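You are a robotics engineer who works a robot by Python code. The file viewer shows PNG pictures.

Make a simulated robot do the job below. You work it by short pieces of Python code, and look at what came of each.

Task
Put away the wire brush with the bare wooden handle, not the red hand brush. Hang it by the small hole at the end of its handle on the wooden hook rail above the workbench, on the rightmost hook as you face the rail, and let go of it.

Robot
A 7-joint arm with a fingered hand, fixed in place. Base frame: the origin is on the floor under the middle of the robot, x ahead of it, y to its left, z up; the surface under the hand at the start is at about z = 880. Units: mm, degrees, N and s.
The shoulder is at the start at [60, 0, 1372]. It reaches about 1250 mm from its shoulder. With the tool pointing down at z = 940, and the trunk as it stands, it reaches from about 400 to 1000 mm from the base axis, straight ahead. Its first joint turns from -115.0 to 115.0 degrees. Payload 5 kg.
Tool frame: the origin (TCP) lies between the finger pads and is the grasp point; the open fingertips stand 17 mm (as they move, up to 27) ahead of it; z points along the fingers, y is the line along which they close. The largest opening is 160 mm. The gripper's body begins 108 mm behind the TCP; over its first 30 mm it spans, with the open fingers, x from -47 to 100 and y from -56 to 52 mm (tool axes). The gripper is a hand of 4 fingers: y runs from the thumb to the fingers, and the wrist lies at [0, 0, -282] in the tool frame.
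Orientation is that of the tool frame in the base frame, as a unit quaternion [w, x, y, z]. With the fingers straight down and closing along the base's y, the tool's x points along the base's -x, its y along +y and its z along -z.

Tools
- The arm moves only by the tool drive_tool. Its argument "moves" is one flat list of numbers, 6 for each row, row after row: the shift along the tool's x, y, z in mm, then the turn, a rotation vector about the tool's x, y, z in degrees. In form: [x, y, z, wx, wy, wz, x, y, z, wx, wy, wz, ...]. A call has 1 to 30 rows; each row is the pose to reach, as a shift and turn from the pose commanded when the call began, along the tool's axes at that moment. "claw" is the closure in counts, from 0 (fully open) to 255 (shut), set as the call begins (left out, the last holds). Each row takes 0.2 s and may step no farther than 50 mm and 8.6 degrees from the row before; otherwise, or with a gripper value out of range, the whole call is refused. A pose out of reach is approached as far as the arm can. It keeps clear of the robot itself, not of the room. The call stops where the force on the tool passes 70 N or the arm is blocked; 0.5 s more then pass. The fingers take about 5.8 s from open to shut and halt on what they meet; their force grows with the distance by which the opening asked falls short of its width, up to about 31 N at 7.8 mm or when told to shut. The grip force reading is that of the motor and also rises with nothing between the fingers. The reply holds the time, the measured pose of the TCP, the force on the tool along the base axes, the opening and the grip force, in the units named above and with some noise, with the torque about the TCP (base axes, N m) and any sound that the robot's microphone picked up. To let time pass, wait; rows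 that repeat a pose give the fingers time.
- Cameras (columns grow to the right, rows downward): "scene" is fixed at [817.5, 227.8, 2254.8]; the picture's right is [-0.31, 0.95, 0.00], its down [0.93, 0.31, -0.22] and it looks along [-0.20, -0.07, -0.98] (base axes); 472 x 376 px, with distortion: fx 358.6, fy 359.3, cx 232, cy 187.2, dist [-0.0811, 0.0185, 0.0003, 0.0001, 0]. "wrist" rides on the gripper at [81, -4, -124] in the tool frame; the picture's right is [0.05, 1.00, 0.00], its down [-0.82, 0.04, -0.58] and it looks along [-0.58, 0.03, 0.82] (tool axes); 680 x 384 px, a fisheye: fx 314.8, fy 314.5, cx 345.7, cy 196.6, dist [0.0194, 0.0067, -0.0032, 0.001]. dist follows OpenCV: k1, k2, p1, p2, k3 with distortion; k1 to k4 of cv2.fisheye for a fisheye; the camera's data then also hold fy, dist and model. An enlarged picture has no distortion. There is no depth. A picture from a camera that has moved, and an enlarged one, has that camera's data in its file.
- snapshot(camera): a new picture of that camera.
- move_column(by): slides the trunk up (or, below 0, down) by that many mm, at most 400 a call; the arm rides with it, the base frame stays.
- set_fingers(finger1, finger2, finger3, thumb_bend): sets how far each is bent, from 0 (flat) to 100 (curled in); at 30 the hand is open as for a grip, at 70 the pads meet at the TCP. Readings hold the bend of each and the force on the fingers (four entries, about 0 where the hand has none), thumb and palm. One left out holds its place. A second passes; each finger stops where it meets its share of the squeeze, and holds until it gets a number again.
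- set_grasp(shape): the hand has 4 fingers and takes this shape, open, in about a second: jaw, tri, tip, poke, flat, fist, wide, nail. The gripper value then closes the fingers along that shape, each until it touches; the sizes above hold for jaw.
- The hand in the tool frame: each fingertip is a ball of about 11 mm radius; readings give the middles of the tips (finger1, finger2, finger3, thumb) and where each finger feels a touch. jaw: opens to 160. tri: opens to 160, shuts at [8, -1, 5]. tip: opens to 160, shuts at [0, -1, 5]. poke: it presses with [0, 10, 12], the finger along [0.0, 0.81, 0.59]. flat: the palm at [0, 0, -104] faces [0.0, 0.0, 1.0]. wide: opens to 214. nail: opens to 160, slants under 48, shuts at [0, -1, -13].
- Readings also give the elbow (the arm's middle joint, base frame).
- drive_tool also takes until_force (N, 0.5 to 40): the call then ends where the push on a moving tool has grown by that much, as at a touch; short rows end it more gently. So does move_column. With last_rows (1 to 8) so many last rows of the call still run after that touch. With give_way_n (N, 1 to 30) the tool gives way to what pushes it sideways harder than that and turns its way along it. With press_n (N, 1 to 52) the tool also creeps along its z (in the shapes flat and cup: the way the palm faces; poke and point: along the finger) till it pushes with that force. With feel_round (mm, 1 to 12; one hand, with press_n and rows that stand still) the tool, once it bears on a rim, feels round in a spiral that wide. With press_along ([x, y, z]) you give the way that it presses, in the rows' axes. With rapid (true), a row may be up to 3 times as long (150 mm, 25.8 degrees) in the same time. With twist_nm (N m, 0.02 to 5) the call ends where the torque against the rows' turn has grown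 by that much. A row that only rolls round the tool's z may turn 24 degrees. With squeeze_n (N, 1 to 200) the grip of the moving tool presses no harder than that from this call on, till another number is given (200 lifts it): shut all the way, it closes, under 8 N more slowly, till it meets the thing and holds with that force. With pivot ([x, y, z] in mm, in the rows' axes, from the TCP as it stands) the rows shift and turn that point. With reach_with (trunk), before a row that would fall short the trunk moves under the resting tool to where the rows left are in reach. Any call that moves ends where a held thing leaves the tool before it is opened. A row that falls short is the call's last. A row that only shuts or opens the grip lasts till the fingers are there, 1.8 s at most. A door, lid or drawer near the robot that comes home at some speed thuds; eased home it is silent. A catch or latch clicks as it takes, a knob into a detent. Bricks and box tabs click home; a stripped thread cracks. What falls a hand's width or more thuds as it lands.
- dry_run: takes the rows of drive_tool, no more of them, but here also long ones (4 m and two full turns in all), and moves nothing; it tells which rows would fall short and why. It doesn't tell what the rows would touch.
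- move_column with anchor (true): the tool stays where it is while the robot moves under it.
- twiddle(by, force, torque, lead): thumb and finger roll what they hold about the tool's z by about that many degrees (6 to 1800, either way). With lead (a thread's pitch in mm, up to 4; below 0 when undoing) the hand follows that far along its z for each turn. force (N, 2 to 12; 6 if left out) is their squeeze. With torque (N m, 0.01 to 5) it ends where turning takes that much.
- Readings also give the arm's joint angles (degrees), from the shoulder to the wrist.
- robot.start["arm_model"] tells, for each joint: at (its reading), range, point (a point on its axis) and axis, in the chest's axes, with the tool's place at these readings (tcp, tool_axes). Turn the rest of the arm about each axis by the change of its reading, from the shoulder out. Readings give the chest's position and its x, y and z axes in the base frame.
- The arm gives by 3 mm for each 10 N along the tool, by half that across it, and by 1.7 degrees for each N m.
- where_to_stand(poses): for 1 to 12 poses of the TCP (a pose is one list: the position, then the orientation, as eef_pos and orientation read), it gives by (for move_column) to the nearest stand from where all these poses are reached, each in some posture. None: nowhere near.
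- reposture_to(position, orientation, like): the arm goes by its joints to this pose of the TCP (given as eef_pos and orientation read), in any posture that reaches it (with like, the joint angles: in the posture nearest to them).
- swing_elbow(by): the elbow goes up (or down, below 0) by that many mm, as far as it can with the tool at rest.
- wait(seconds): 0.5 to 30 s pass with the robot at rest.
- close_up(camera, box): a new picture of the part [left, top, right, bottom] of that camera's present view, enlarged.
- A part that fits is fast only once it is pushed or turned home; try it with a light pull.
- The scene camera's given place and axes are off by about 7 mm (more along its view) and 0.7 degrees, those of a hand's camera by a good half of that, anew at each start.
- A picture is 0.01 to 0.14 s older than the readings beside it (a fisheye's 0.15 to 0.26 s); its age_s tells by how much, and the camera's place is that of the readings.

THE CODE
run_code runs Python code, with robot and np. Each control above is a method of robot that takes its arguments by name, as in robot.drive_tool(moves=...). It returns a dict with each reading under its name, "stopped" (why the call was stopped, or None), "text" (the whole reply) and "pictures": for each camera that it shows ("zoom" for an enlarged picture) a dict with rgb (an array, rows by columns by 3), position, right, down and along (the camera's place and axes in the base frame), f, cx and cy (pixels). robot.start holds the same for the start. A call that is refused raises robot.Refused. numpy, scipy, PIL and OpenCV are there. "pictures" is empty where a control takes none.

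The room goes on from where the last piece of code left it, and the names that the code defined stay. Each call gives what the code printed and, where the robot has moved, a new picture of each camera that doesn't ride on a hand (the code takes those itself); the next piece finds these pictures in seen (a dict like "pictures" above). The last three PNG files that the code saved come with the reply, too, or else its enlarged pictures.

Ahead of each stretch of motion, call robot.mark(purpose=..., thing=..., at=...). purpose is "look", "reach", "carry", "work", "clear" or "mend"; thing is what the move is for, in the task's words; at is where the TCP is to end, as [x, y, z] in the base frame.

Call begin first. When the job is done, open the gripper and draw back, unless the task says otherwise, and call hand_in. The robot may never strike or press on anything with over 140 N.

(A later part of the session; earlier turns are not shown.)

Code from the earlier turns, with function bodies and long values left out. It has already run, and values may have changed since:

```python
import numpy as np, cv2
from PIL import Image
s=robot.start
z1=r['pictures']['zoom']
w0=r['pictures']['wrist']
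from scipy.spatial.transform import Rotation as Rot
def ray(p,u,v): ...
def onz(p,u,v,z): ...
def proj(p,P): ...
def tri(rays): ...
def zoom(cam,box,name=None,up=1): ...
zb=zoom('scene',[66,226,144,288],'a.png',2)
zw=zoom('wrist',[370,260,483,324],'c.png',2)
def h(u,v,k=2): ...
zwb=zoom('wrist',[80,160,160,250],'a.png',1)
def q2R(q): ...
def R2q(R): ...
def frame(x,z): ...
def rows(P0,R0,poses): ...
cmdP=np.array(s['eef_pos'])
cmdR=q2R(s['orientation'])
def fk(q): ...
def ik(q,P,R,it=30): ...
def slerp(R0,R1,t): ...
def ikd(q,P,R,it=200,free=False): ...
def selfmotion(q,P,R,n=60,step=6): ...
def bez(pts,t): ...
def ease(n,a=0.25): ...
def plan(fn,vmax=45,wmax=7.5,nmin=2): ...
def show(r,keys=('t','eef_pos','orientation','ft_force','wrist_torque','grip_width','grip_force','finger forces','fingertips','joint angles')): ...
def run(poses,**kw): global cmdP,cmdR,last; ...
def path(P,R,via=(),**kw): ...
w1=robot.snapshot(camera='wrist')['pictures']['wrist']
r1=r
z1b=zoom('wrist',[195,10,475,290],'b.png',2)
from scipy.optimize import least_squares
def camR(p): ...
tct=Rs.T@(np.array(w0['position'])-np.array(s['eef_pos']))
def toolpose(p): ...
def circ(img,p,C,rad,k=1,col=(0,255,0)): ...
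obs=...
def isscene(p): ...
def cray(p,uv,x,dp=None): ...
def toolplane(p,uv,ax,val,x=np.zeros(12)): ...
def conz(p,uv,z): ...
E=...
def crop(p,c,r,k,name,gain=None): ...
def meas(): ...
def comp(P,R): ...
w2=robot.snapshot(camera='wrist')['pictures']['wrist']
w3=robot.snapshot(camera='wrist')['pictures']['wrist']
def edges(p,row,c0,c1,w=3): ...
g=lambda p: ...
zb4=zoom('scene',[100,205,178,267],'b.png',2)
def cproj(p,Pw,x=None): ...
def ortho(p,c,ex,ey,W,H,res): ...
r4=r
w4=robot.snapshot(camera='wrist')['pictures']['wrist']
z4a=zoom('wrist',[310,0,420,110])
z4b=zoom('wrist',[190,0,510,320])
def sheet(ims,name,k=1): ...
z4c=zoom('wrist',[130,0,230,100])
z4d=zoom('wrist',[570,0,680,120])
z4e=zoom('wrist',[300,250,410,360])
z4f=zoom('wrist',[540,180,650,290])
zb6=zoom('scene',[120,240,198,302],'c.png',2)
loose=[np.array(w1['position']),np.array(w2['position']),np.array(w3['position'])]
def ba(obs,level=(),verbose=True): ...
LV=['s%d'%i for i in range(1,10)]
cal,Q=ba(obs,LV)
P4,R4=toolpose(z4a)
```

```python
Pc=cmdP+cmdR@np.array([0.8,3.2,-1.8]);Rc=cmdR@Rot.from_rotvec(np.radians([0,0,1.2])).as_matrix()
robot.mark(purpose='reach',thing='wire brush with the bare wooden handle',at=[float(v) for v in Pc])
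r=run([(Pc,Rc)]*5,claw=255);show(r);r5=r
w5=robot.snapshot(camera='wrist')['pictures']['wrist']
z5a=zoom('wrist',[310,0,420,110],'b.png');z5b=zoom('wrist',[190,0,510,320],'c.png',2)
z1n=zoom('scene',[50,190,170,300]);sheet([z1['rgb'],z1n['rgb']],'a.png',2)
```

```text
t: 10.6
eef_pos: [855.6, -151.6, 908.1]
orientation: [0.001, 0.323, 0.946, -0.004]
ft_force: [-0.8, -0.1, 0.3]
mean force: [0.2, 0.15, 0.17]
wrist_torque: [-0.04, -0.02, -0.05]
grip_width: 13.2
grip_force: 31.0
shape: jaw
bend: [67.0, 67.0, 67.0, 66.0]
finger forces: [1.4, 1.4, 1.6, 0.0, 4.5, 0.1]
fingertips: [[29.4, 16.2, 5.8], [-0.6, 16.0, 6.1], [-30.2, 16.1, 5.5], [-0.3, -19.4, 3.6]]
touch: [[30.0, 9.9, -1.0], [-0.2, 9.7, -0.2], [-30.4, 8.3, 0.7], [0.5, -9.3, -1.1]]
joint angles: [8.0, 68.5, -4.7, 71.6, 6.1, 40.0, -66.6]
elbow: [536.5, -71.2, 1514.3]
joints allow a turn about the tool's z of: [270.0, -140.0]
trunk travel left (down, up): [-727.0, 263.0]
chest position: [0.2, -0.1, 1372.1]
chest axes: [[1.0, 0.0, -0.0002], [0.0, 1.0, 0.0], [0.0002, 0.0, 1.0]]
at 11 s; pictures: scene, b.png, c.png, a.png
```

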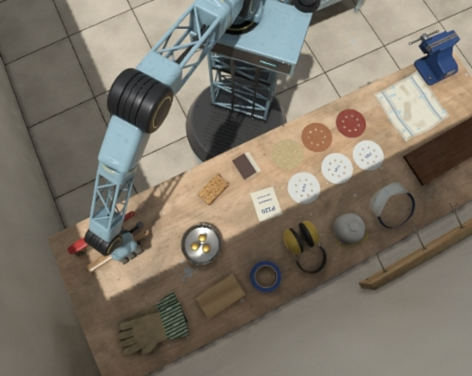

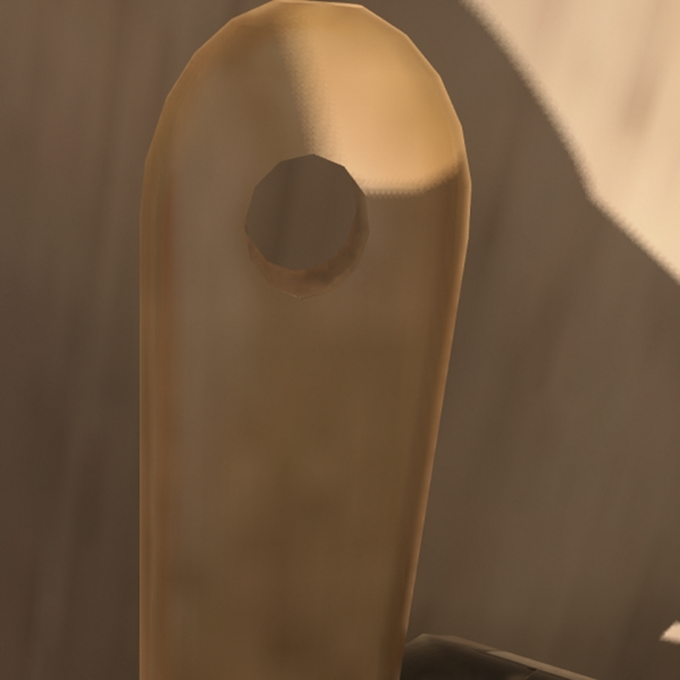

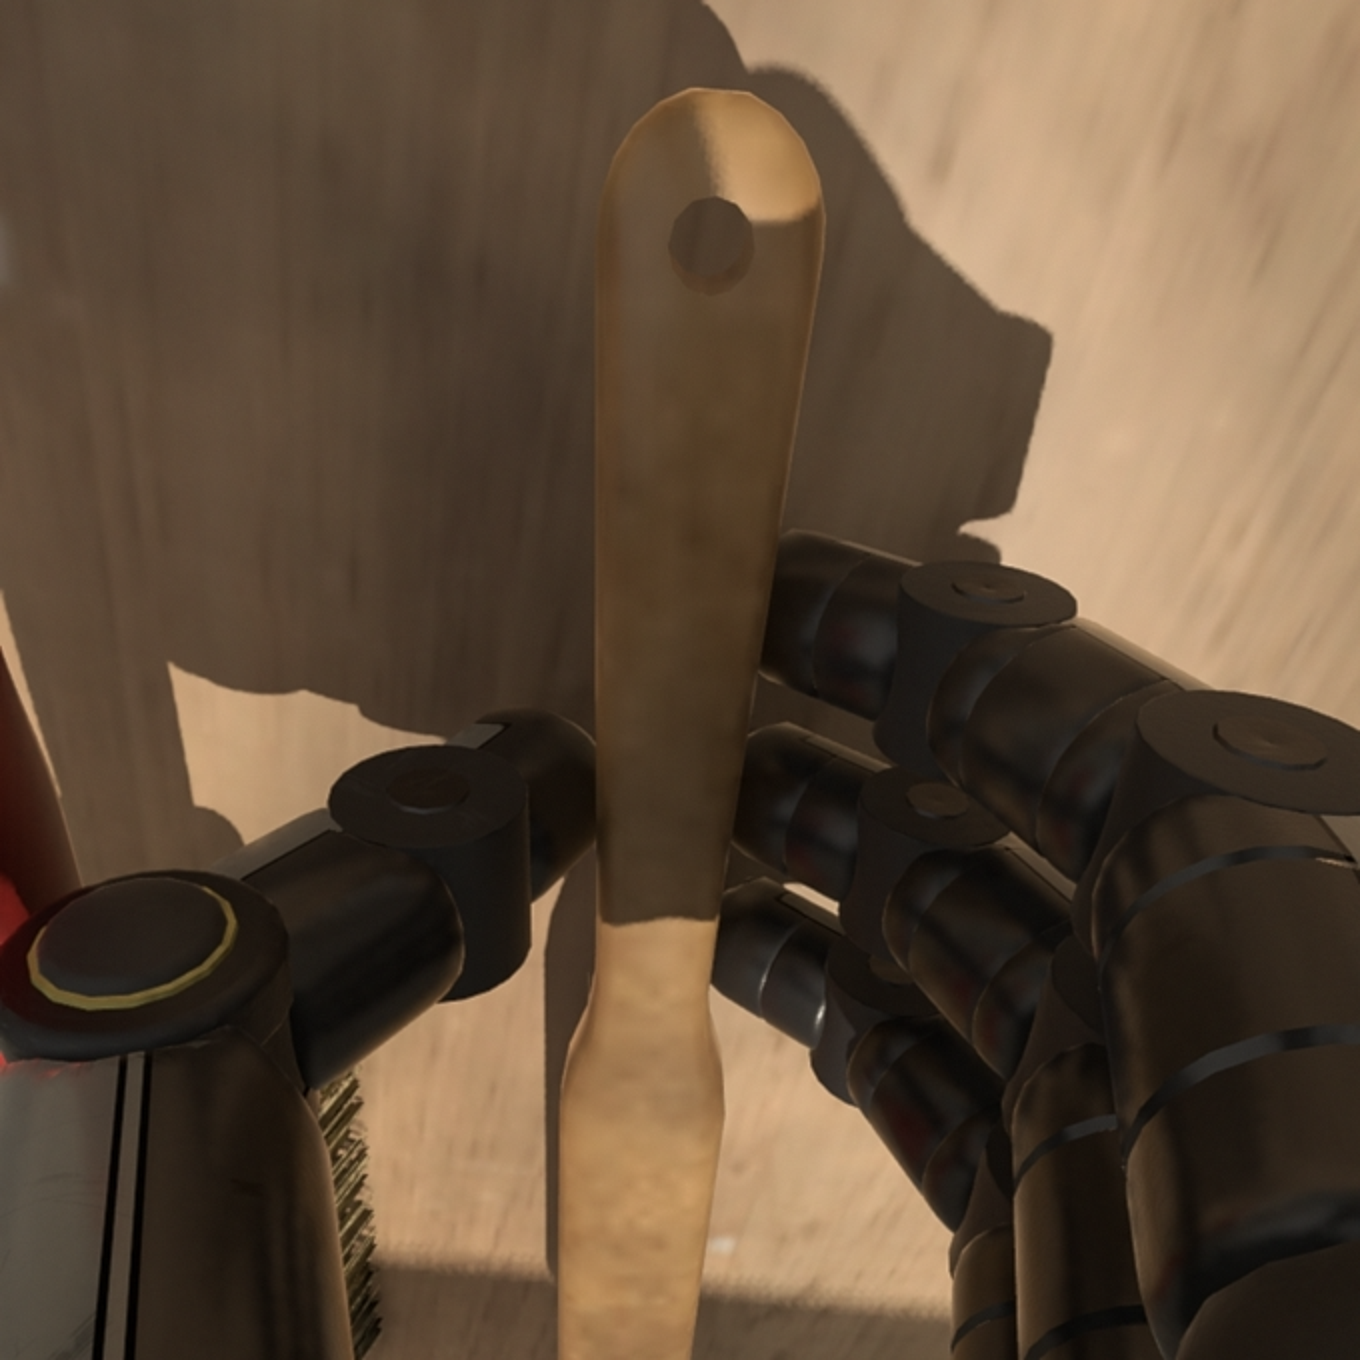

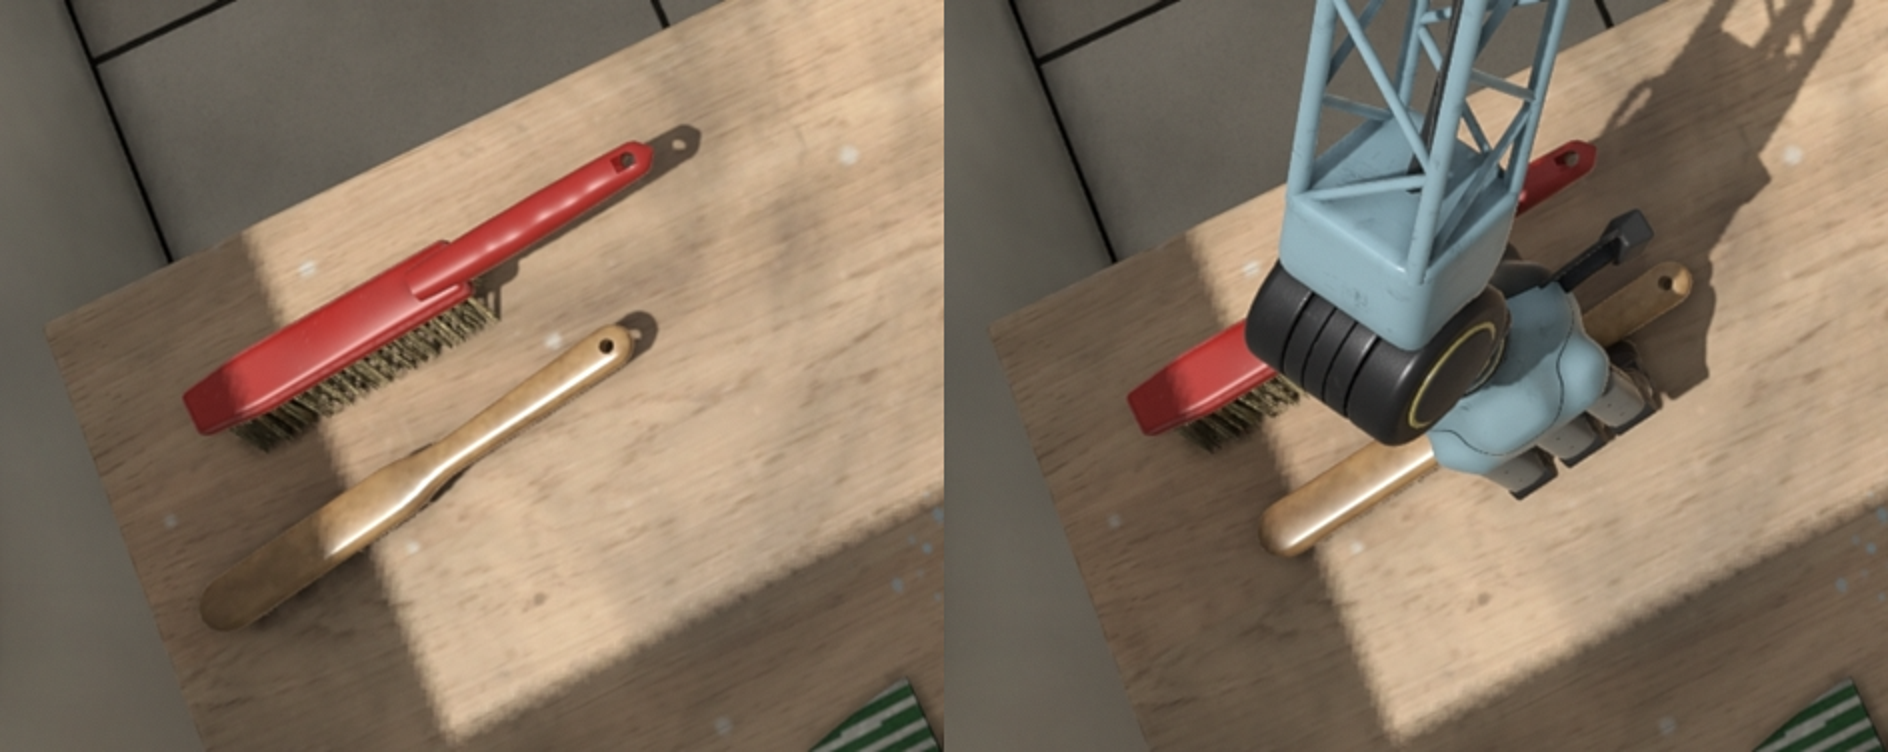

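```python
print('w0 gap',toolplane(w0,(201,172),0,0),toolplane(w0,(487,182),0,0))
Image.fromarray(w0['rgb'][100:260,130:570]).resize((1760,640),Image.BICUBIC).save('a.png')
# centre line of the brush at its first place
C=np.array([(conz(z1b,h(*a),905)+conz(z1b,h(*b),905))/2 for a,b in E]);ax0=C[0]-C[-1];ax0/=np.linalg.norm(ax0);ay0=np.cross([0,0,-1],ax0)
c0=Q['hole'].copy();c0[2]=903
ims=[]
for p in (z1b,zb,zwb):
    a=ortho(p,c0-75*ax0,ay0,-ax0,400,1200,0.25);a[::4,200]=[0,255,0];ims.append(a)
sheet(ims,'b.png')
for p in (z1b,zb,zwb):
    d=c0-70*ax0-p['position'];print(d@ay0/-d[2],d@ax0/-d[2])
```

```text
w0 gap [  0.  -74.9   6.8] [ 0.   75.85  9.83]
0.0609327546755795 -0.43793514631110025
-0.21022099548751072 -0.24376086399881902
-0.2868079077392042 -1.2530669042739238
at 11 s; pictures: a.png, b.png
```

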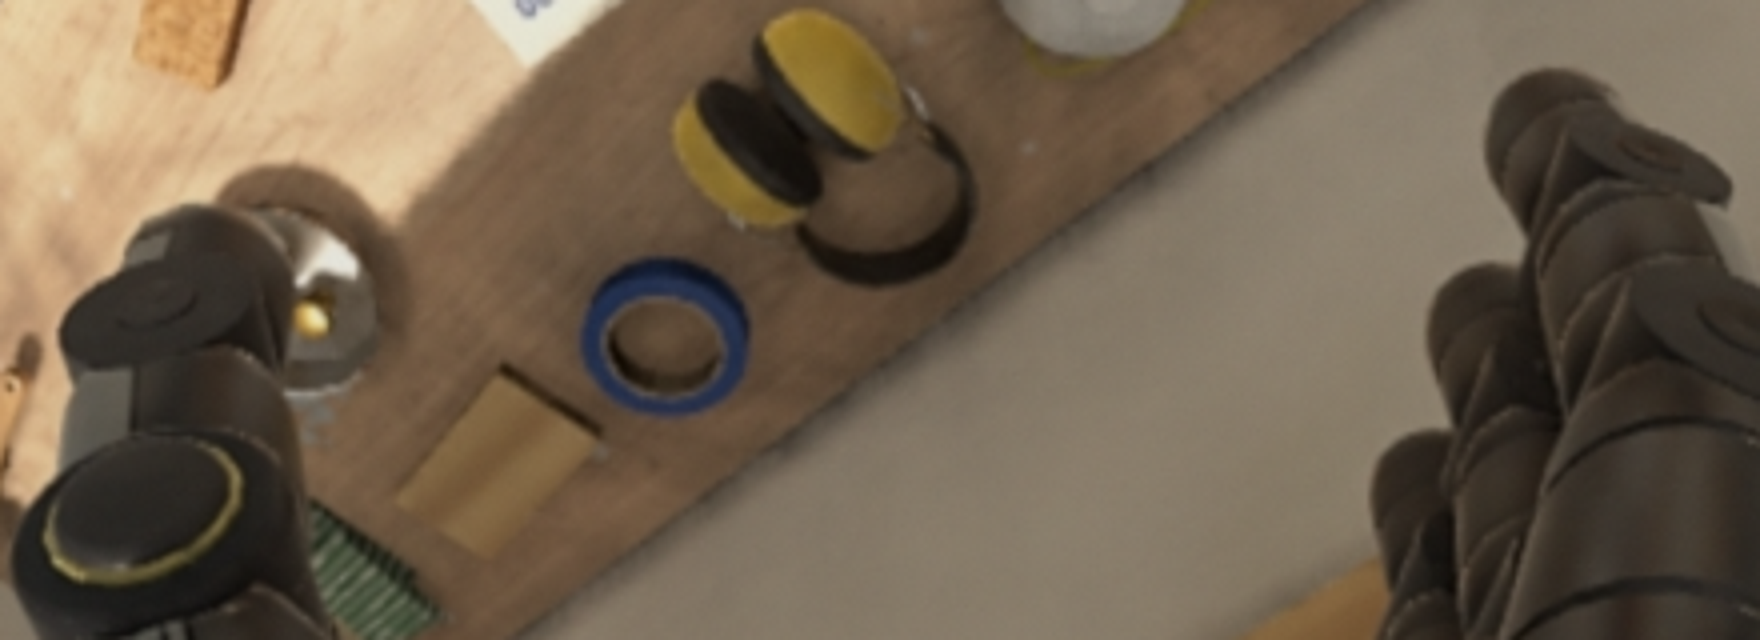

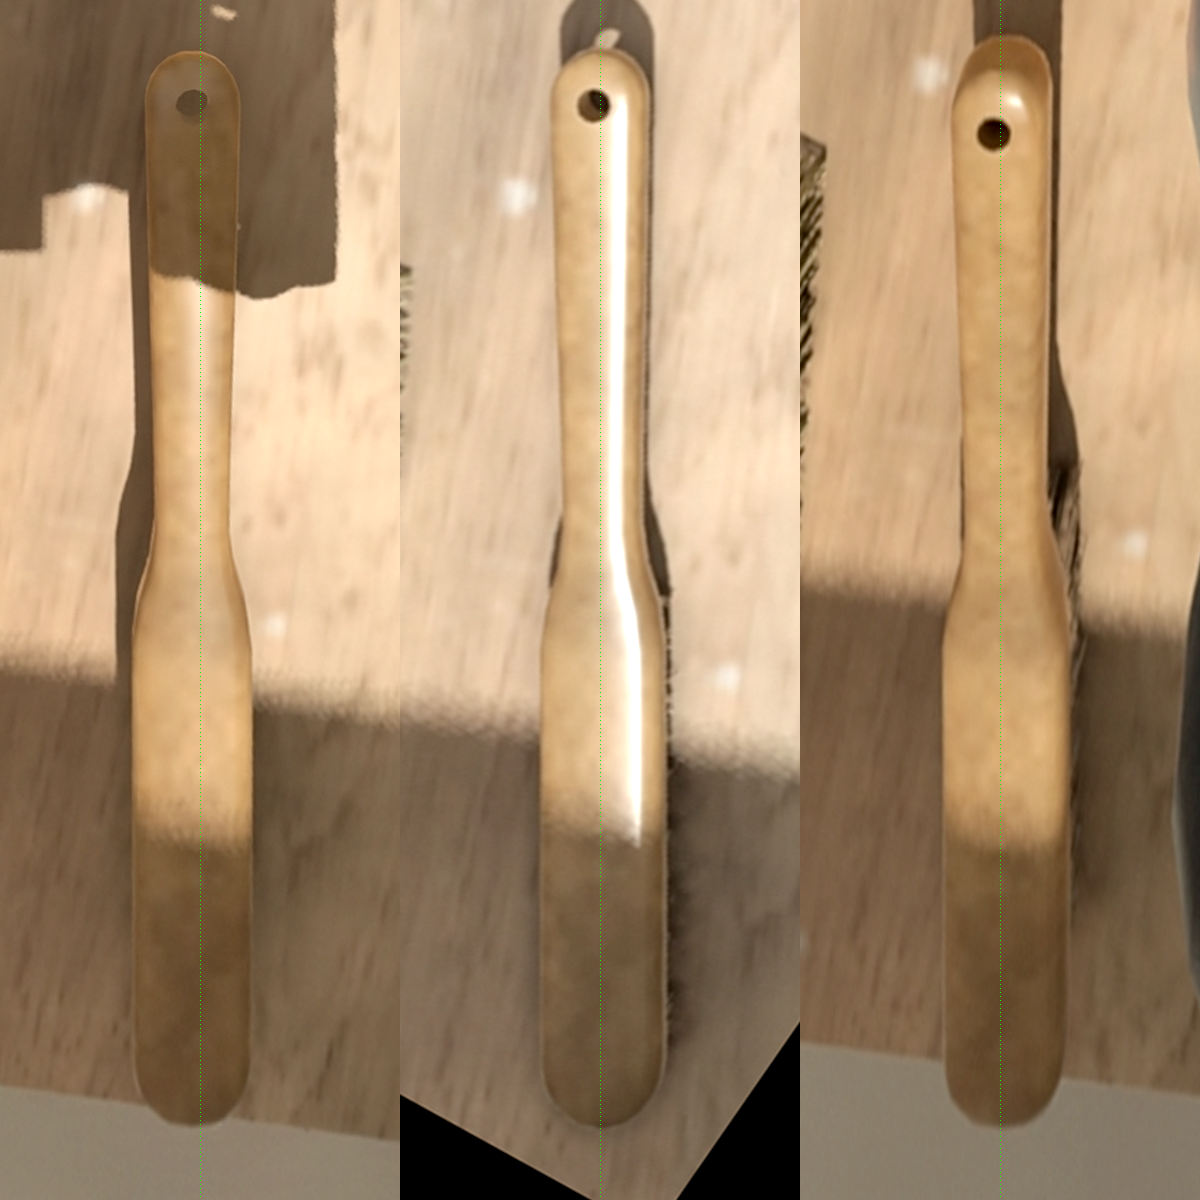

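```python
P0=cmdP.copy();Pc=cmdP+[0,0,8.7];Rc=cmdR
robot.mark(purpose='mend',thing='wire brush with the bare wooden handle',at=[float(v) for v in Pc])
r=run([(P0+[0,0,1],Rc),(Pc,Rc)],claw=215);print(r['eef_pos'],r['grip_width'],r['finger forces'])
robot.mark(purpose='reach',thing='wire brush with the bare wooden handle',at=[float(v) for v in Pc])
r=run([(Pc,Rc)]*4,claw=255);show(r);r6=r
w6=robot.snapshot(camera='wrist')['pictures']['wrist']
z6a=zoom('wrist',[310,0,420,110],'b.png');z6b=zoom('wrist',[190,0,510,320],'c.png',2)
```

```text
[854.1, -151.7, 915.6] 19.6 [0.2, 0.0, 0.0, 0.0, 0.2, 0.1]
t: 13.4
eef_pos: [853.7, -151.8, 916.1]
orientation: [0.001, 0.324, 0.946, -0.004]
ft_force: [-0.3, -0.2, 0.6]
mean force: [-0.23, -0.24, 0.39]
wrist_torque: [-0.02, 0.01, -0.02]
grip_width: 3.0
grip_force: 4.6
shape: jaw
bend: [70.0, 71.0, 71.0, 69.0]
finger forces: [0.9, 0.0, 0.1, 0.0, 1.3, 0.0]
fingertips: [[30.1, 10.1, 6.3], [-0.4, 9.7, 6.3], [-29.7, 7.0, 5.7], [0.1, -12.4, 2.7]]
touch: [[30.6, 3.6, 13.0], -, -, [0.2, -5.5, 10.6]]
joint angles: [8.0, 67.7, -4.7, 72.3, 6.0, 40.3, -66.6]
elbow: [533.5, -71.1, 1520.9]
joints allow a turn about the tool's z of: [270.0, -140.0]
trunk travel left (down, up): [-727.0, 263.0]
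chest position: [0.0, -0.1, 1372.2]
chest axes: [[1.0, 0.0, -0.0001], [0.0, 1.0, 0.0], [0.0001, 0.0, 1.0]]
at 13 s; pictures: scene, b.png, c.png
```

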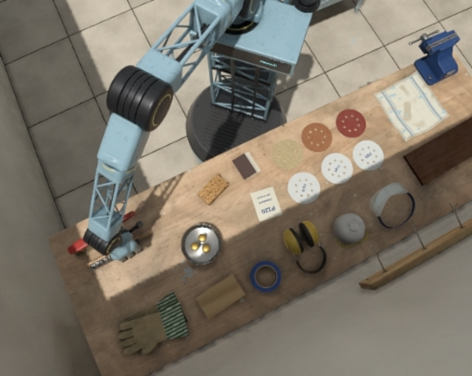

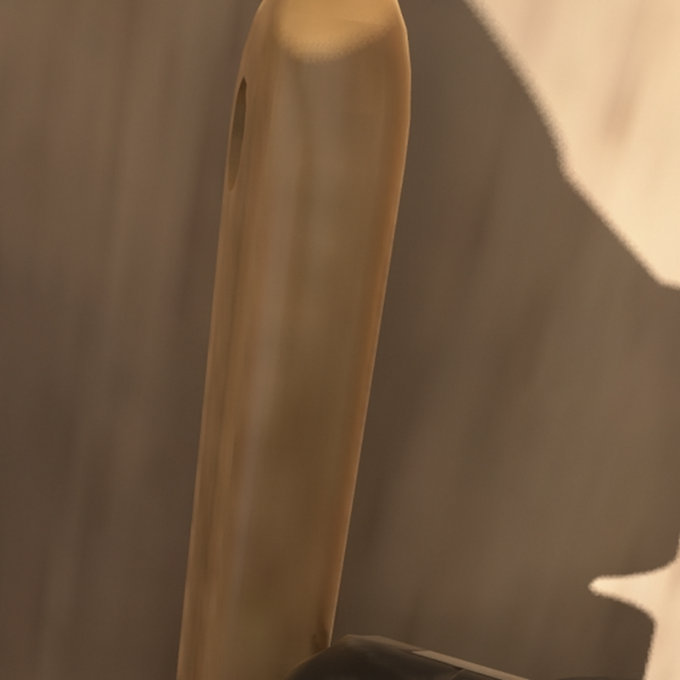

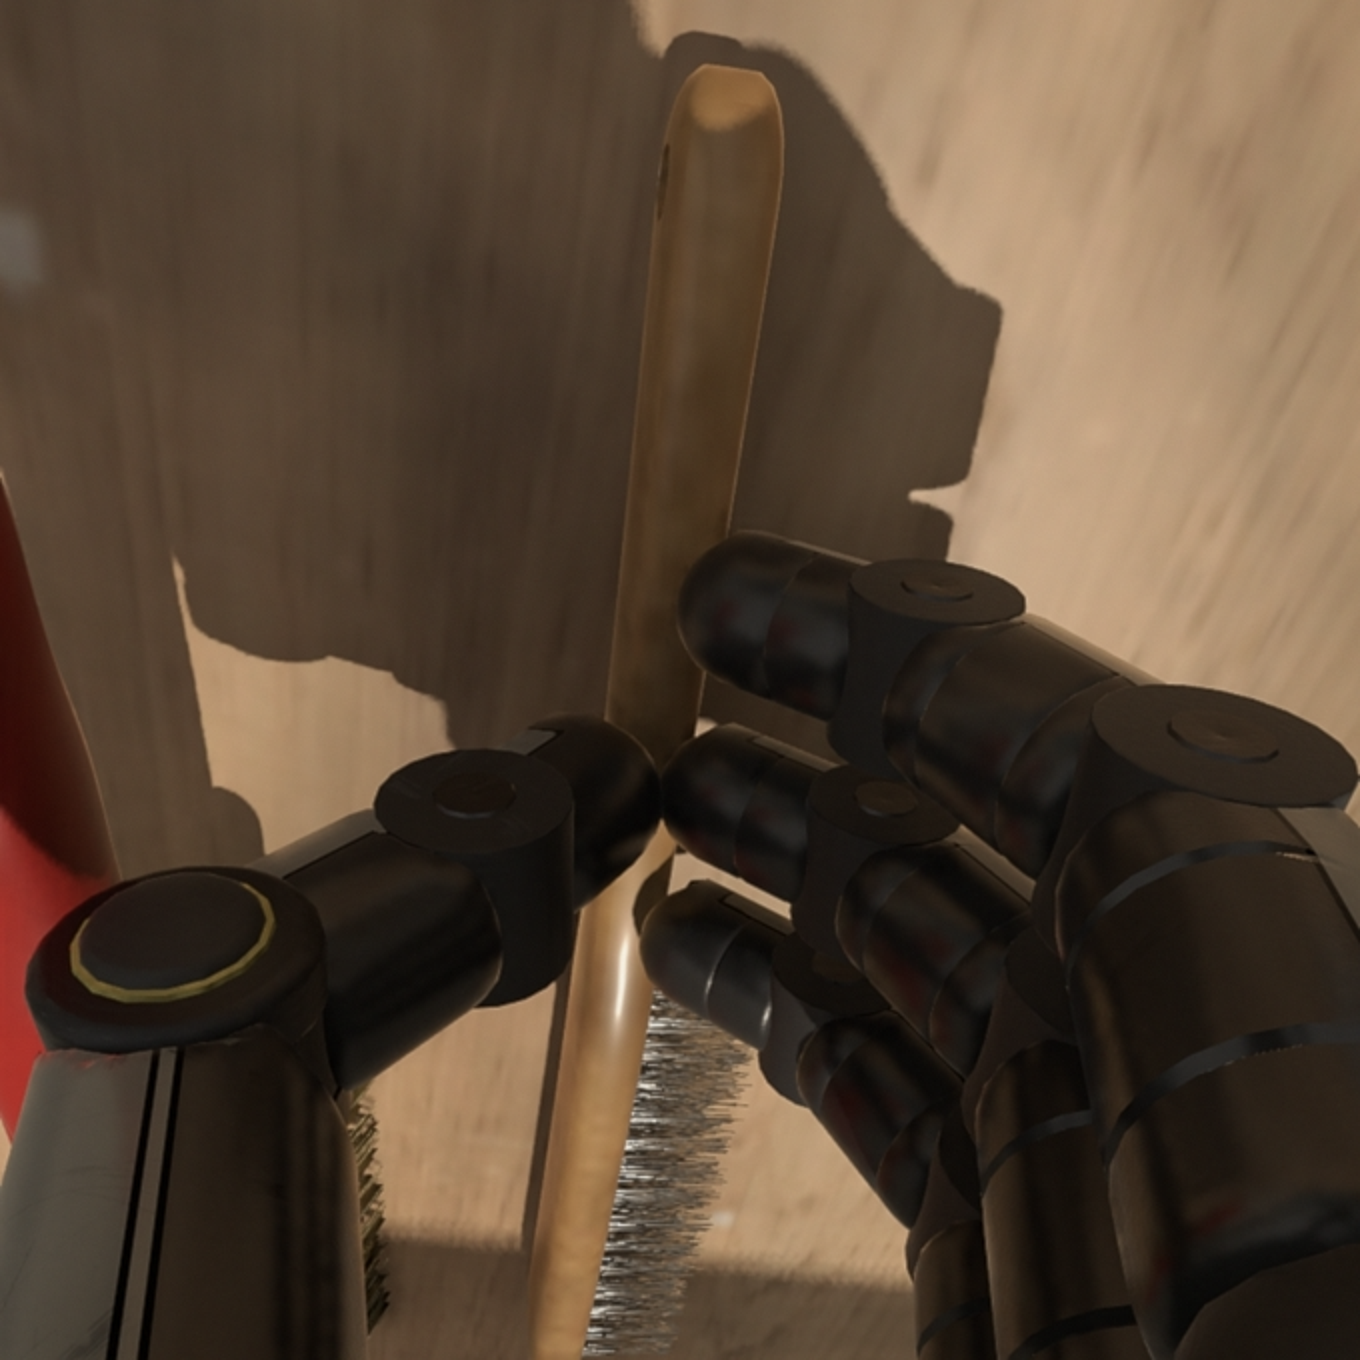

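```python
zb7=zoom('scene',[80,215,158,277],'a.png',2)
Image.fromarray(w6['rgb']).resize((1360,768),Image.BICUBIC).save('b.png')
z6c=zoom('wrist',[280,225,410,355],'c.png',2)
```

```text
at 13 s; pictures: a.png, b.png, c.png
```

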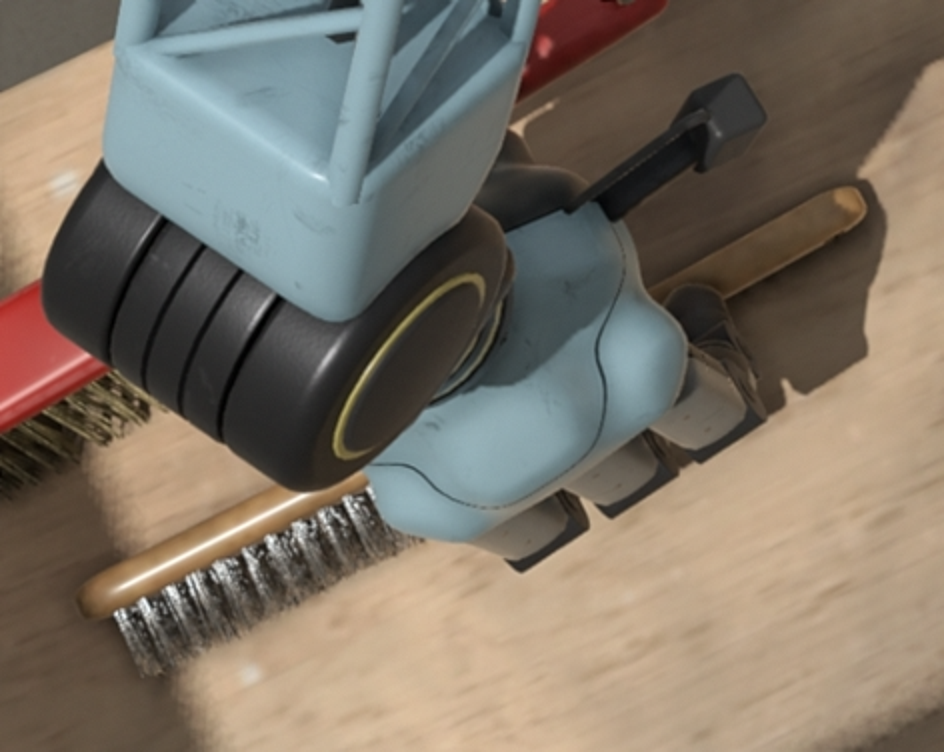

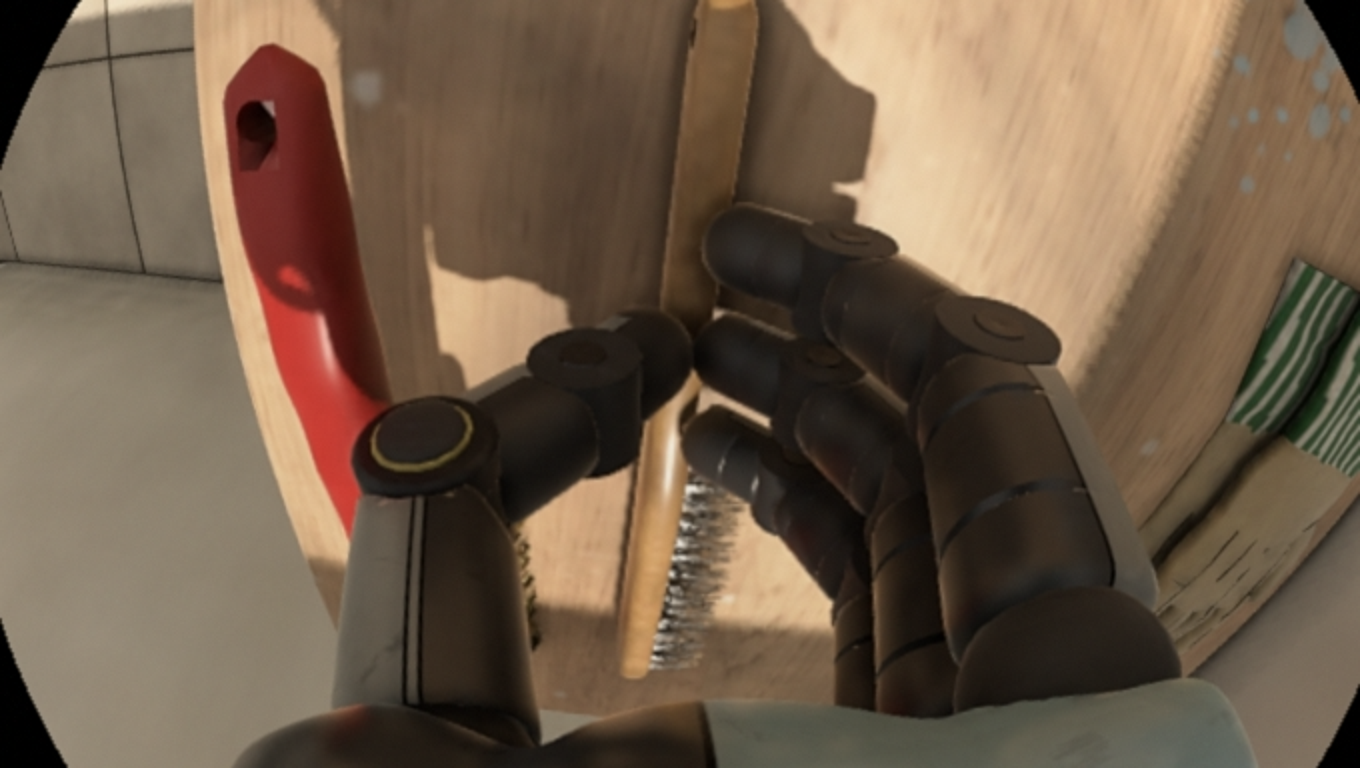

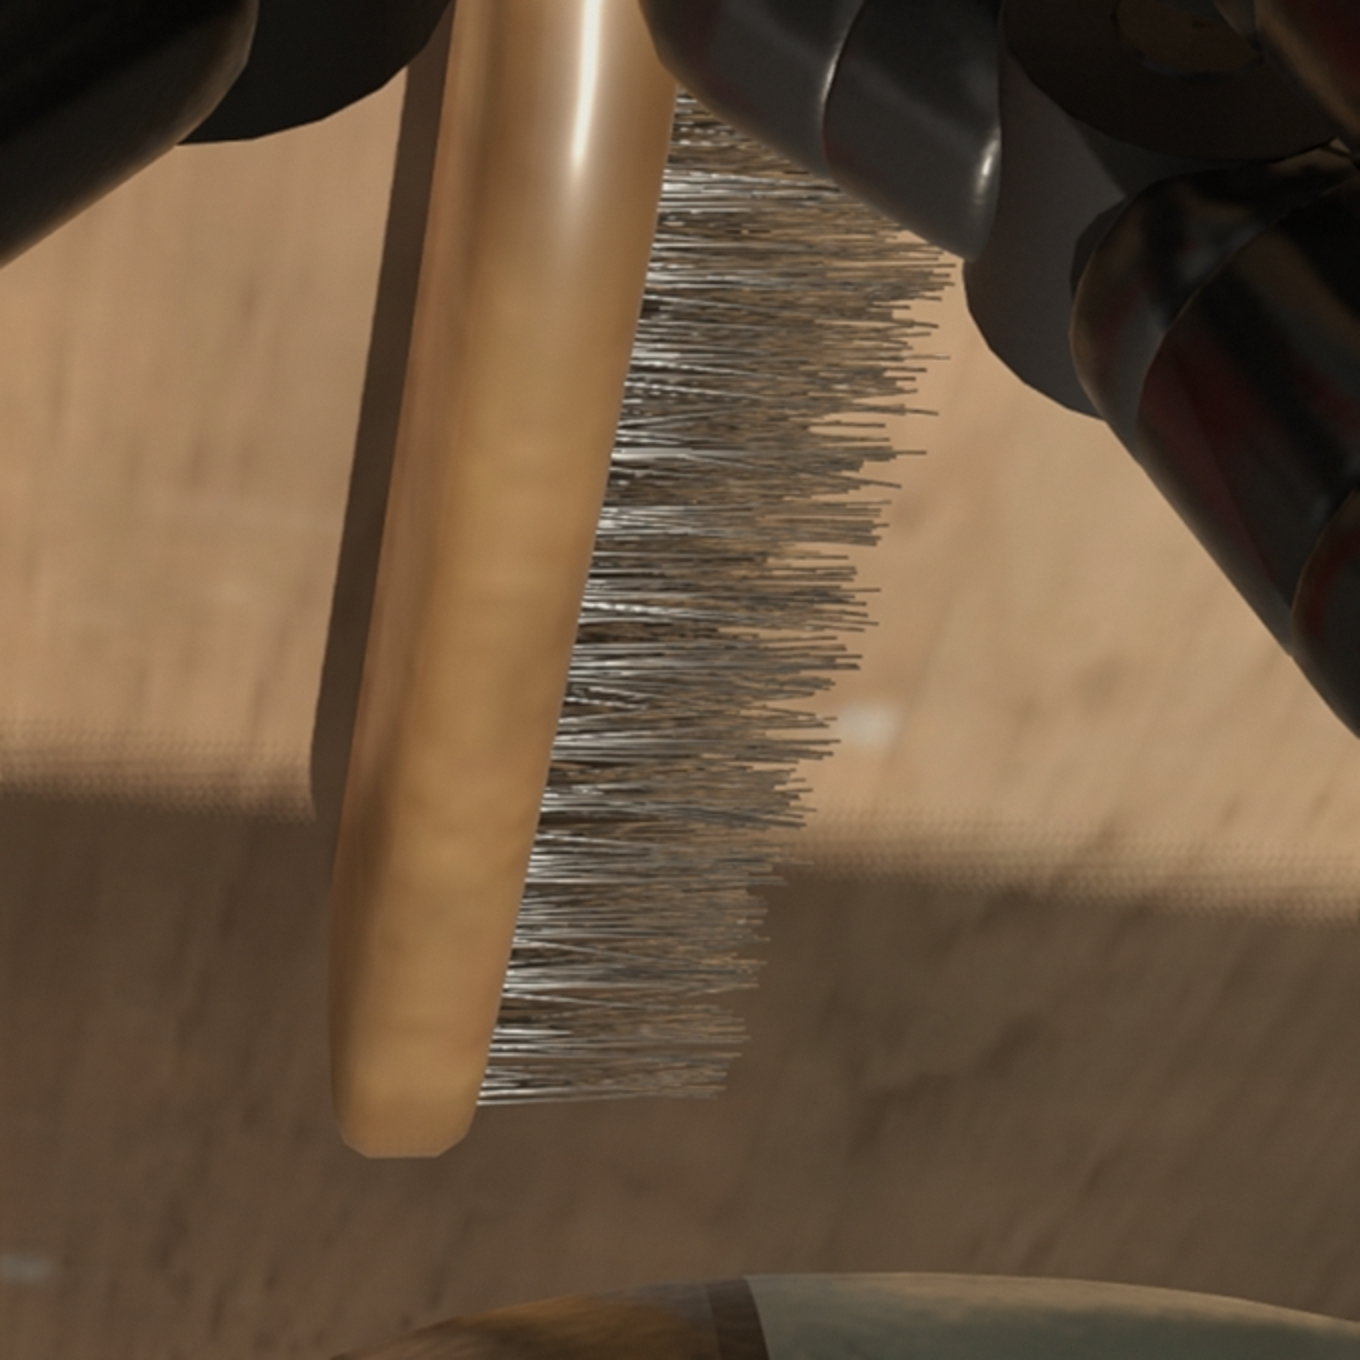

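```python
c4=lambda u,v:(130+(u+.5)/4-.5,100+(v+.5)/4-.5)
sil=[(w0,s['fingertips'],c4,[[(1485,140),(1497,95),(1510,205)],[(1427,325),(1440,285),(1445,380)],[(1371,490),(1385,448),(1385,545)],[(292,275),(270,230),(230,208)]]),
(z1b,r1['fingertips'],h,[[(1066,650),(1085,595),(1120,568),(1085,705),(1120,732)],[(1021,862),(1040,815),(1080,788),(1040,910),(1075,942)],[(986,1040),(1003,997),(1040,972),(1003,1083),(1030,1108)],[(472,845),(455,795),(415,758),(455,900)]]),
(z4b,r4['fingertips'],h,[[(814,615),(830,570),(865,543),(835,665)],[(789,797),(803,758),(835,735),(808,838)],[(766,945),(778,910),(805,890),(782,980)],[(545,785),(530,742),(495,714),(528,830)]]),
(z6b,r6['fingertips'],h,[[(678,610),(692,565),(725,537),(700,665)],[(663,790),(678,752),(705,732),(685,835)],[(640,940),(652,905),(660,982)],[(662,795),(645,750),(610,722),(645,845)]])]
SO,SDr,SC,SI=[],[],[],[]
for p,ft,fn,L in sil:
    P,R=toolpose(p);ft=np.array(ft)
    for i,pts in enumerate(L):
        for uv in pts:
            o,d=ray(p,*fn(*uv));SDr.append(R.T@d);SC.append([[30,0,-30,0][i],ft[i,1],[6.3,6.3,6.3,3.6][i]]);SI.append(i==3)
SDr,SC,SI=map(np.array,(SDr,SC,SI))
def silres(x,rf,rt):
    d=Rot.from_rotvec(np.radians(x[3:6])).apply(SDr)
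    return np.linalg.norm(np.cross(SC-tct-x[:3],d),axis=1)-np.where(SI,rt,rf)
so=least_squares(lambda X:np.r_[silres(X,X[6],X[7])/0.8,X[:3]/8,(X[3:6]-cal[3:6])/0.2,(X[6:]-[11,13])/1],np.r_[np.zeros(6),11,13])
print(so.x,np.sqrt(np.diag(np.linalg.inv(so.jac.T@so.jac))),silres(so.x,*so.x[6:]).round(1))
```

```text
[  5.35  -2.13 -10.24  -0.3   -0.12   0.15  10.22  11.88] [0.59 0.68 0.72 0.18 0.19 0.15 0.3  0.37] [-0.2  0.7 -0.2  0.2  0.9 -0.3 -0.3  0.5  0.6 -0.1  0.3  0.3 -0.2 -0.1
 -0.2 -0.1  0.3  0.7  0.3  0.1  0.4  1.1  0.2 -0.5 -0.6  0.4  1.1  0.1
 -0.2  0.   0.3  0.1  0.2  0.2 -0.3 -0.8 -0.7 -0.2 -1.2 -0.5 -0.5 -0.3
 -0.9  0.   0.3  0.6 -0.9  0.1  0.1  0.2  0.3  0.2  0.  -0.1 -0.6 -0.2
 -0.2 -0.5 -0.4 -0.6 -0.1 -0.2]
at 13 s; pictures: none, as the robot has not moved
```

```python
wprior=so.x[:3].copy()
def ba(obs,level=(),verbose=True):
    keys=list(obs);stands=[]
    def sid(p):
        for i,c in enumerate(stands):
            if np.linalg.norm(c-p['position'])<0.01: return i
        stands.append(np.array(p['position']));return len(stands)-1
    pre=[[(ray(p,*uv),None if isscene(p) else (toolpose(p)[1],sid(p))) for p,uv in obs[k]] for k in keys]
    ns=len(stands)
    SD=np.array([[3,3,3,.3,.3,.3] if any(np.linalg.norm(c-l)<0.01 for l in loose) else [.4,.4,.4,.08,.08,.08] for c in stands])
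    X0=np.r_[np.zeros(12+6*ns),np.concatenate([tri([ray(p,*uv) for p,uv in obs[k]])[0] for k in keys])]
    def res(X):
        o=[(X[0:3]-wprior)/1.0,X[3:6]/0.3,X[6:9]/[6,6,15],X[9:12]/0.5]
        D=X[12:12+6*ns].reshape(-1,6);o.append((D/SD).ravel())
        Q=X[12+6*ns:].reshape(-1,3)
        Rw=Rot.from_rotvec(np.radians(X[3:6])).as_matrix();Rsn=Rot.from_rotvec(np.radians(X[9:12])).as_matrix();RD=Rot.from_rotvec(np.radians(D[:,3:])).as_matrix()
        for pr,P in zip(pre,Q):
            for (c,d),w in pr:
                if w is None: c=c+X[6:9];d=Rsn@d
                else: R,i=w;c=c+R@X[:3]+D[i,:3];d=RD[i]@R@Rw@R.T@d
                v=P-c;L=np.linalg.norm(v)
                o.append((v/L-d)/np.hypot(0.0005,0.2/L))
        if level:
            z=np.array([Q[keys.index(k)][2] for k in level]);o.append((z-z.mean())/0.2)
        return np.concatenate(o)
    so=least_squares(res,X0);X=so.x;sd=np.sqrt(np.diag(np.linalg.inv(so.jac.T@so.jac)))
    Q=dict(zip(keys,X[12+6*ns:].reshape(-1,3)))
    if verbose:
        print('cost',so.cost,'cal',X[:12],'\nsd',sd[:12]);print(np.c_[np.array(stands),X[12:12+6*ns].reshape(-1,6)])
        for k,e in zip(keys,sd[12+6*ns:].reshape(-1,3)): print(k,Q[k],e)
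    return X[:12],Q
obs['s3'].append((z6c,h(866,724)));obs['s4'].append((z6c,h(22,1267)))
cal,Q=ba(obs,LV)
P6,R6=toolpose(z6a);print(P6)
for a,b,p,fn in [((227,170),(404,179),z6a,lambda u,v:(u,v)),((186,600),(338,608),z6a,lambda u,v:(u,v)),((610,700),(699,705),z6b,h),((412,330),(636,341),z6c,h),((336,850),(530,860),z6c,h)]:
    A=conz(p,fn(*a),895);B=conz(p,fn(*b),895);print(R6.T@((A+B)/2-P6),np.linalg.norm(A-B).round(1))
print('hole',R6.T@(conz(z6a,(238,134),896)-P6))
print('scene end',R6.T@(conz(zb7,h(863,199),895)-P6),'scene tip',R6.T@(conz(zb7,h(81,605),895)-P6))
for nm,p,uv,x in [('f1 mid joint',z6b,h(1225,735),43),('f1 mid outer',w6,h(1060,345),43),('f1 base outer',w6,h(1157,590),43),('th mid joint',w6,h(422,437),16),('th mid outer',w6,h(353,460),16)]: print(nm,toolplane(p,uv,0,x,cal))
```

```text
cost 11.023425580794775 cal [  5.25  -2.16 -10.26  -0.42  -0.13   0.06  -2.38   2.19  -6.01   0.35
   0.21   0.23] 
sd [0.98 0.98 1.   0.11 0.14 0.16 4.85 4.52 2.74 0.2  0.22 0.17]
[[ 344.6   471.8  1584.7     0.01    0.      0.01    0.01    0.     -0.03]
 [ 821.3  -147.9  1133.6    -0.43    2.26    0.83    0.06   -0.08   -0.05]
 [ 841.6  -152.4  1029.3    -0.21    0.28    3.3    -0.04    0.01    0.12]
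 [ 787.   -108.9  1030.4    -0.12   -0.     -0.11    0.01   -0.     -0.01]
 [ 788.3  -104.7  1039.7     0.13   -0.05    0.03    0.     -0.02    0.03]]
hole [ 848.64 -153.01  920.44] [1.21 1.22 1.56]
s1 [ 856.39 -193.59  880.97] [1.2  1.24 1.26]
s2 [ 862.32 -342.28  880.99] [1.29 1.45 1.26]
s3 [ 986.38 -224.29  880.94] [1.36 1.38 1.26]
s4 [1015.78 -357.38  881.05] [1.51 1.65 1.27]
tip [ 650.22  561.48 1331.88] [2.42 1.35 2.06]
base [ 702.11  613.57 1320.1 ] [2.56 1.51 2.11]
screw [ 732.78  584.22 1294.2 ] [2.5  1.44 2.13]
cornBot [ 747.55  572.6  1270.59] [2.47 1.42 2.17]
cornTop [ 747.41  572.57 1358.31] [2.56 1.45 1.94]
cornTopWall [ 758.6   583.78 1358.15] [2.59 1.48 1.96]
s6 [1020.24  -26.32  880.89] [1.53 1.42 1.27]
s7 [921.15  38.61 881.05] [1.38 1.35 1.26]
s8 [853.23  59.22 881.01] [1.34 1.32 1.25]
s9 [917.11  98.83 880.97] [1.46 1.45 1.26]
hole4 [ 795.89 -106.25  919.07] [1.15 1.08 3.47]
[ 854.85 -151.72  916.14]
[76.03  2.52 20.68] 15.4
[38.76  0.28 20.91] 15.4
[ 7.29 -1.95 21.11] 14.5
[-81.46  -9.33  21.66] 17.1
[-149.42  -16.19   22.09] 17.4
hole [78.69 -4.39 19.71]
scene end [91.59  5.29 20.58] scene tip [-177.97  -21.38   22.28]
f1 mid joint [ 43.    47.05 -50.9 ]
f1 mid outer [ 43.    55.98 -56.05]
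f1 base outer [  43.     42.97 -104.91]
th mid joint [ 16.   -50.65 -52.19]
th mid outer [ 16.   -61.63 -59.55]
at 13 s; pictures: none, as the robot has not moved
```

```python
tip=Q['tip'].copy();hd=Q['base']-Q['tip'];print(np.linalg.norm(hd));hd/=np.linalg.norm(hd)
nW=np.array([1,1,0])/2**.5;tW=np.array([-1,1,0])/2**.5
def hangR(yaw,pitch=0):
    y=hd;x=np.array([0,0,1.])-hd*hd[2];x/=np.linalg.norm(x);R=np.stack([x,y,np.cross(x,y)],1)
    return R@Rot.from_rotvec(np.radians([0,0,-pitch])).as_matrix()@Rot.from_rotvec(np.radians([-yaw,0,0])).as_matrix()
holeT=np.array([77,0,5.])
for yaw,sdepth in ((6,-70),(6,0),(16,35)):
    R=hangR(yaw);P=tip+sdepth*hd-R@holeT
    q,e=ikd(np.array([-20,75,0,45,-90,-100,0.]),P,R,free=True)
    print(yaw,sdepth,P,R[:,2],'wall gap wrist',Q['cornTopWall']@nW-(P-282*R[:,2])@nW)
    for qq in selfmotion(q,P,R,n=12,step=10)[::4]: print('   ',((qq+180)%360-180).round(0),fk(qq)[2][3].round(0))
seq=[(cmdP+[0,0,130],cmdR)]+[(tip+sd*hd-hangR(y)@holeT,hangR(y)) for y,sd in ((6,-70),(6,0),(16,35))]
seq.append((seq[-1][0]-90*seq[-1][1][:,2]-30*nW,seq[-1][1]))
print(robot.dry_run(moves=rows(cmdP,cmdR,seq))['text'])
```

```text
74.45868495045858
6 -70 [ 596.    500.01 1267.  ] [-0.63  0.78 -0.02] wall gap wrist 202.78284048856972
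    [  15.   81.   67.   84. -159.  -66.  166.] [ 549.  -89. 1434.]
    [   6.   68.   45.   84. -135.  -76.  150.] [ 534.  -16. 1533.]
    [  -9.   59.   19.   84. -116.  -89.  141.] [ 502.   86. 1591.]
    [ -27.   58.   -8.   84. -100. -105.  135.] [ 461.  195. 1601.]
    [ -43.   63.  -35.   84.  -83. -121.  135.] [ 415.  298. 1563.]
    [ -55.   75.  -58.   84.  -60. -137.  142.] [ 372.  377. 1481.]
    [ -60.   87.  -74.   84.  -33. -148.  158.] [ 346.  412. 1389.]
6 0 [ 644.78  548.98 1255.93] [-0.63  0.78 -0.02] wall gap wrist 133.66459227461166
    [   8.   86.   70.   69. -164.  -71.  171.] [ 560.  -28. 1389.]
    [   1.   74.   47.   69. -139.  -78.  157.] [ 549.   28. 1478.]
    [ -12.   66.   21.   69. -117.  -90.  148.] [ 520.  113. 1535.]
    [ -27.   65.   -6.   69.  -97. -104.  143.] [ 481.  208. 1547.]
    [ -41.   69.  -33.   69.  -77. -119.  144.] [ 438.  297. 1515.]
    [ -51.   79.  -56.   69.  -52. -132.  152.] [ 400.  361. 1447.]
    [ -56.   90.  -75.   69.  -24. -140.  167.] [ 376.  390. 1364.]
16 35 [ 668.46  572.98 1250.53] [-0.49  0.87 -0.04] wall gap wrist 147.6134222755761
    [   9.   85.   70.   73. -161.  -59.  169.] [ 559.  -40. 1397.]
    [   2.   73.   48.   73. -135.  -67.  155.] [ 547.   15. 1486.]
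    [ -10.   65.   24.   73. -113.  -79.  146.] [ 519.  101. 1546.]
    [-26.  63.  -3.  73. -93. -94. 142.] [ 478.  199. 1563.]
    [ -41.   67.  -30.   73.  -73. -109.  144.] [ 433.  293. 1535.]
    [ -52.   76.  -54.   73.  -50. -123.  152.] [ 391.  365. 1465.]
    [ -58.   88.  -74.   73.  -23. -131.  167.] [ 363.  400. 1374.]
every row is in reach
fingertips at the last pose, as now bent (base frame): [[700.0, 487.0, 1282.0], [696.0, 483.0, 1253.0], [691.0, 479.0, 1224.0], [678.0, 470.0, 1256.0]]
at 13 s; pictures: scene
```

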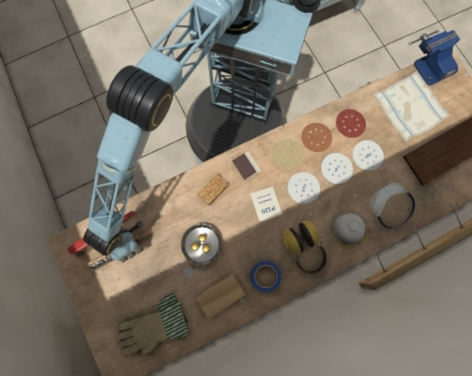

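```python
robot.mark(purpose='mend',thing='wire brush with the bare wooden handle',at=[float(v) for v in cmdP])
Rc=cmdR@Rot.from_rotvec(np.radians([0,0,2])).as_matrix()
r=run([(cmdP,cmdR)],claw=217);show(r);r7=r
z7b=zoom('wrist',[190,0,510,320],'c.png',2);z7a=zoom('wrist',[310,0,420,110],'b.png')
zb8=zoom('scene',[80,215,158,277],'a.png',2)
```

```text
t: 15.0
eef_pos: [854.0, -151.6, 916.1]
orientation: [0.001, 0.324, 0.946, -0.003]
ft_force: [0.1, -0.6, 0.7]
mean force: [-0.33, -0.4, 0.81]
wrist_torque: [-0.01, -0.01, 0.02]
grip_width: 23.4
grip_force: 0.0
shape: jaw
bend: [64.0, 64.0, 64.0, 64.0]
finger forces: [0.1, 0.0, 0.1, 0.1, 0.0, 0.0]
fingertips: [[30.1, 22.1, 4.8], [-0.1, 21.8, 5.7], [-30.6, 21.5, 6.7], [-0.3, -25.3, 4.4]]
joint angles: [8.0, 67.7, -4.6, 72.2, 6.0, 40.3, -66.6]
elbow: [533.5, -71.1, 1520.9]
joints allow a turn about the tool's z of: [270.0, -140.0]
trunk travel left (down, up): [-727.0, 263.0]
chest position: [0.1, -0.1, 1372.2]
chest axes: [[1.0, 0.0, -0.0001], [0.0, 1.0, 0.0], [0.0001, 0.0, 1.0]]
at 15 s; pictures: scene, c.png, b.png, a.png
```

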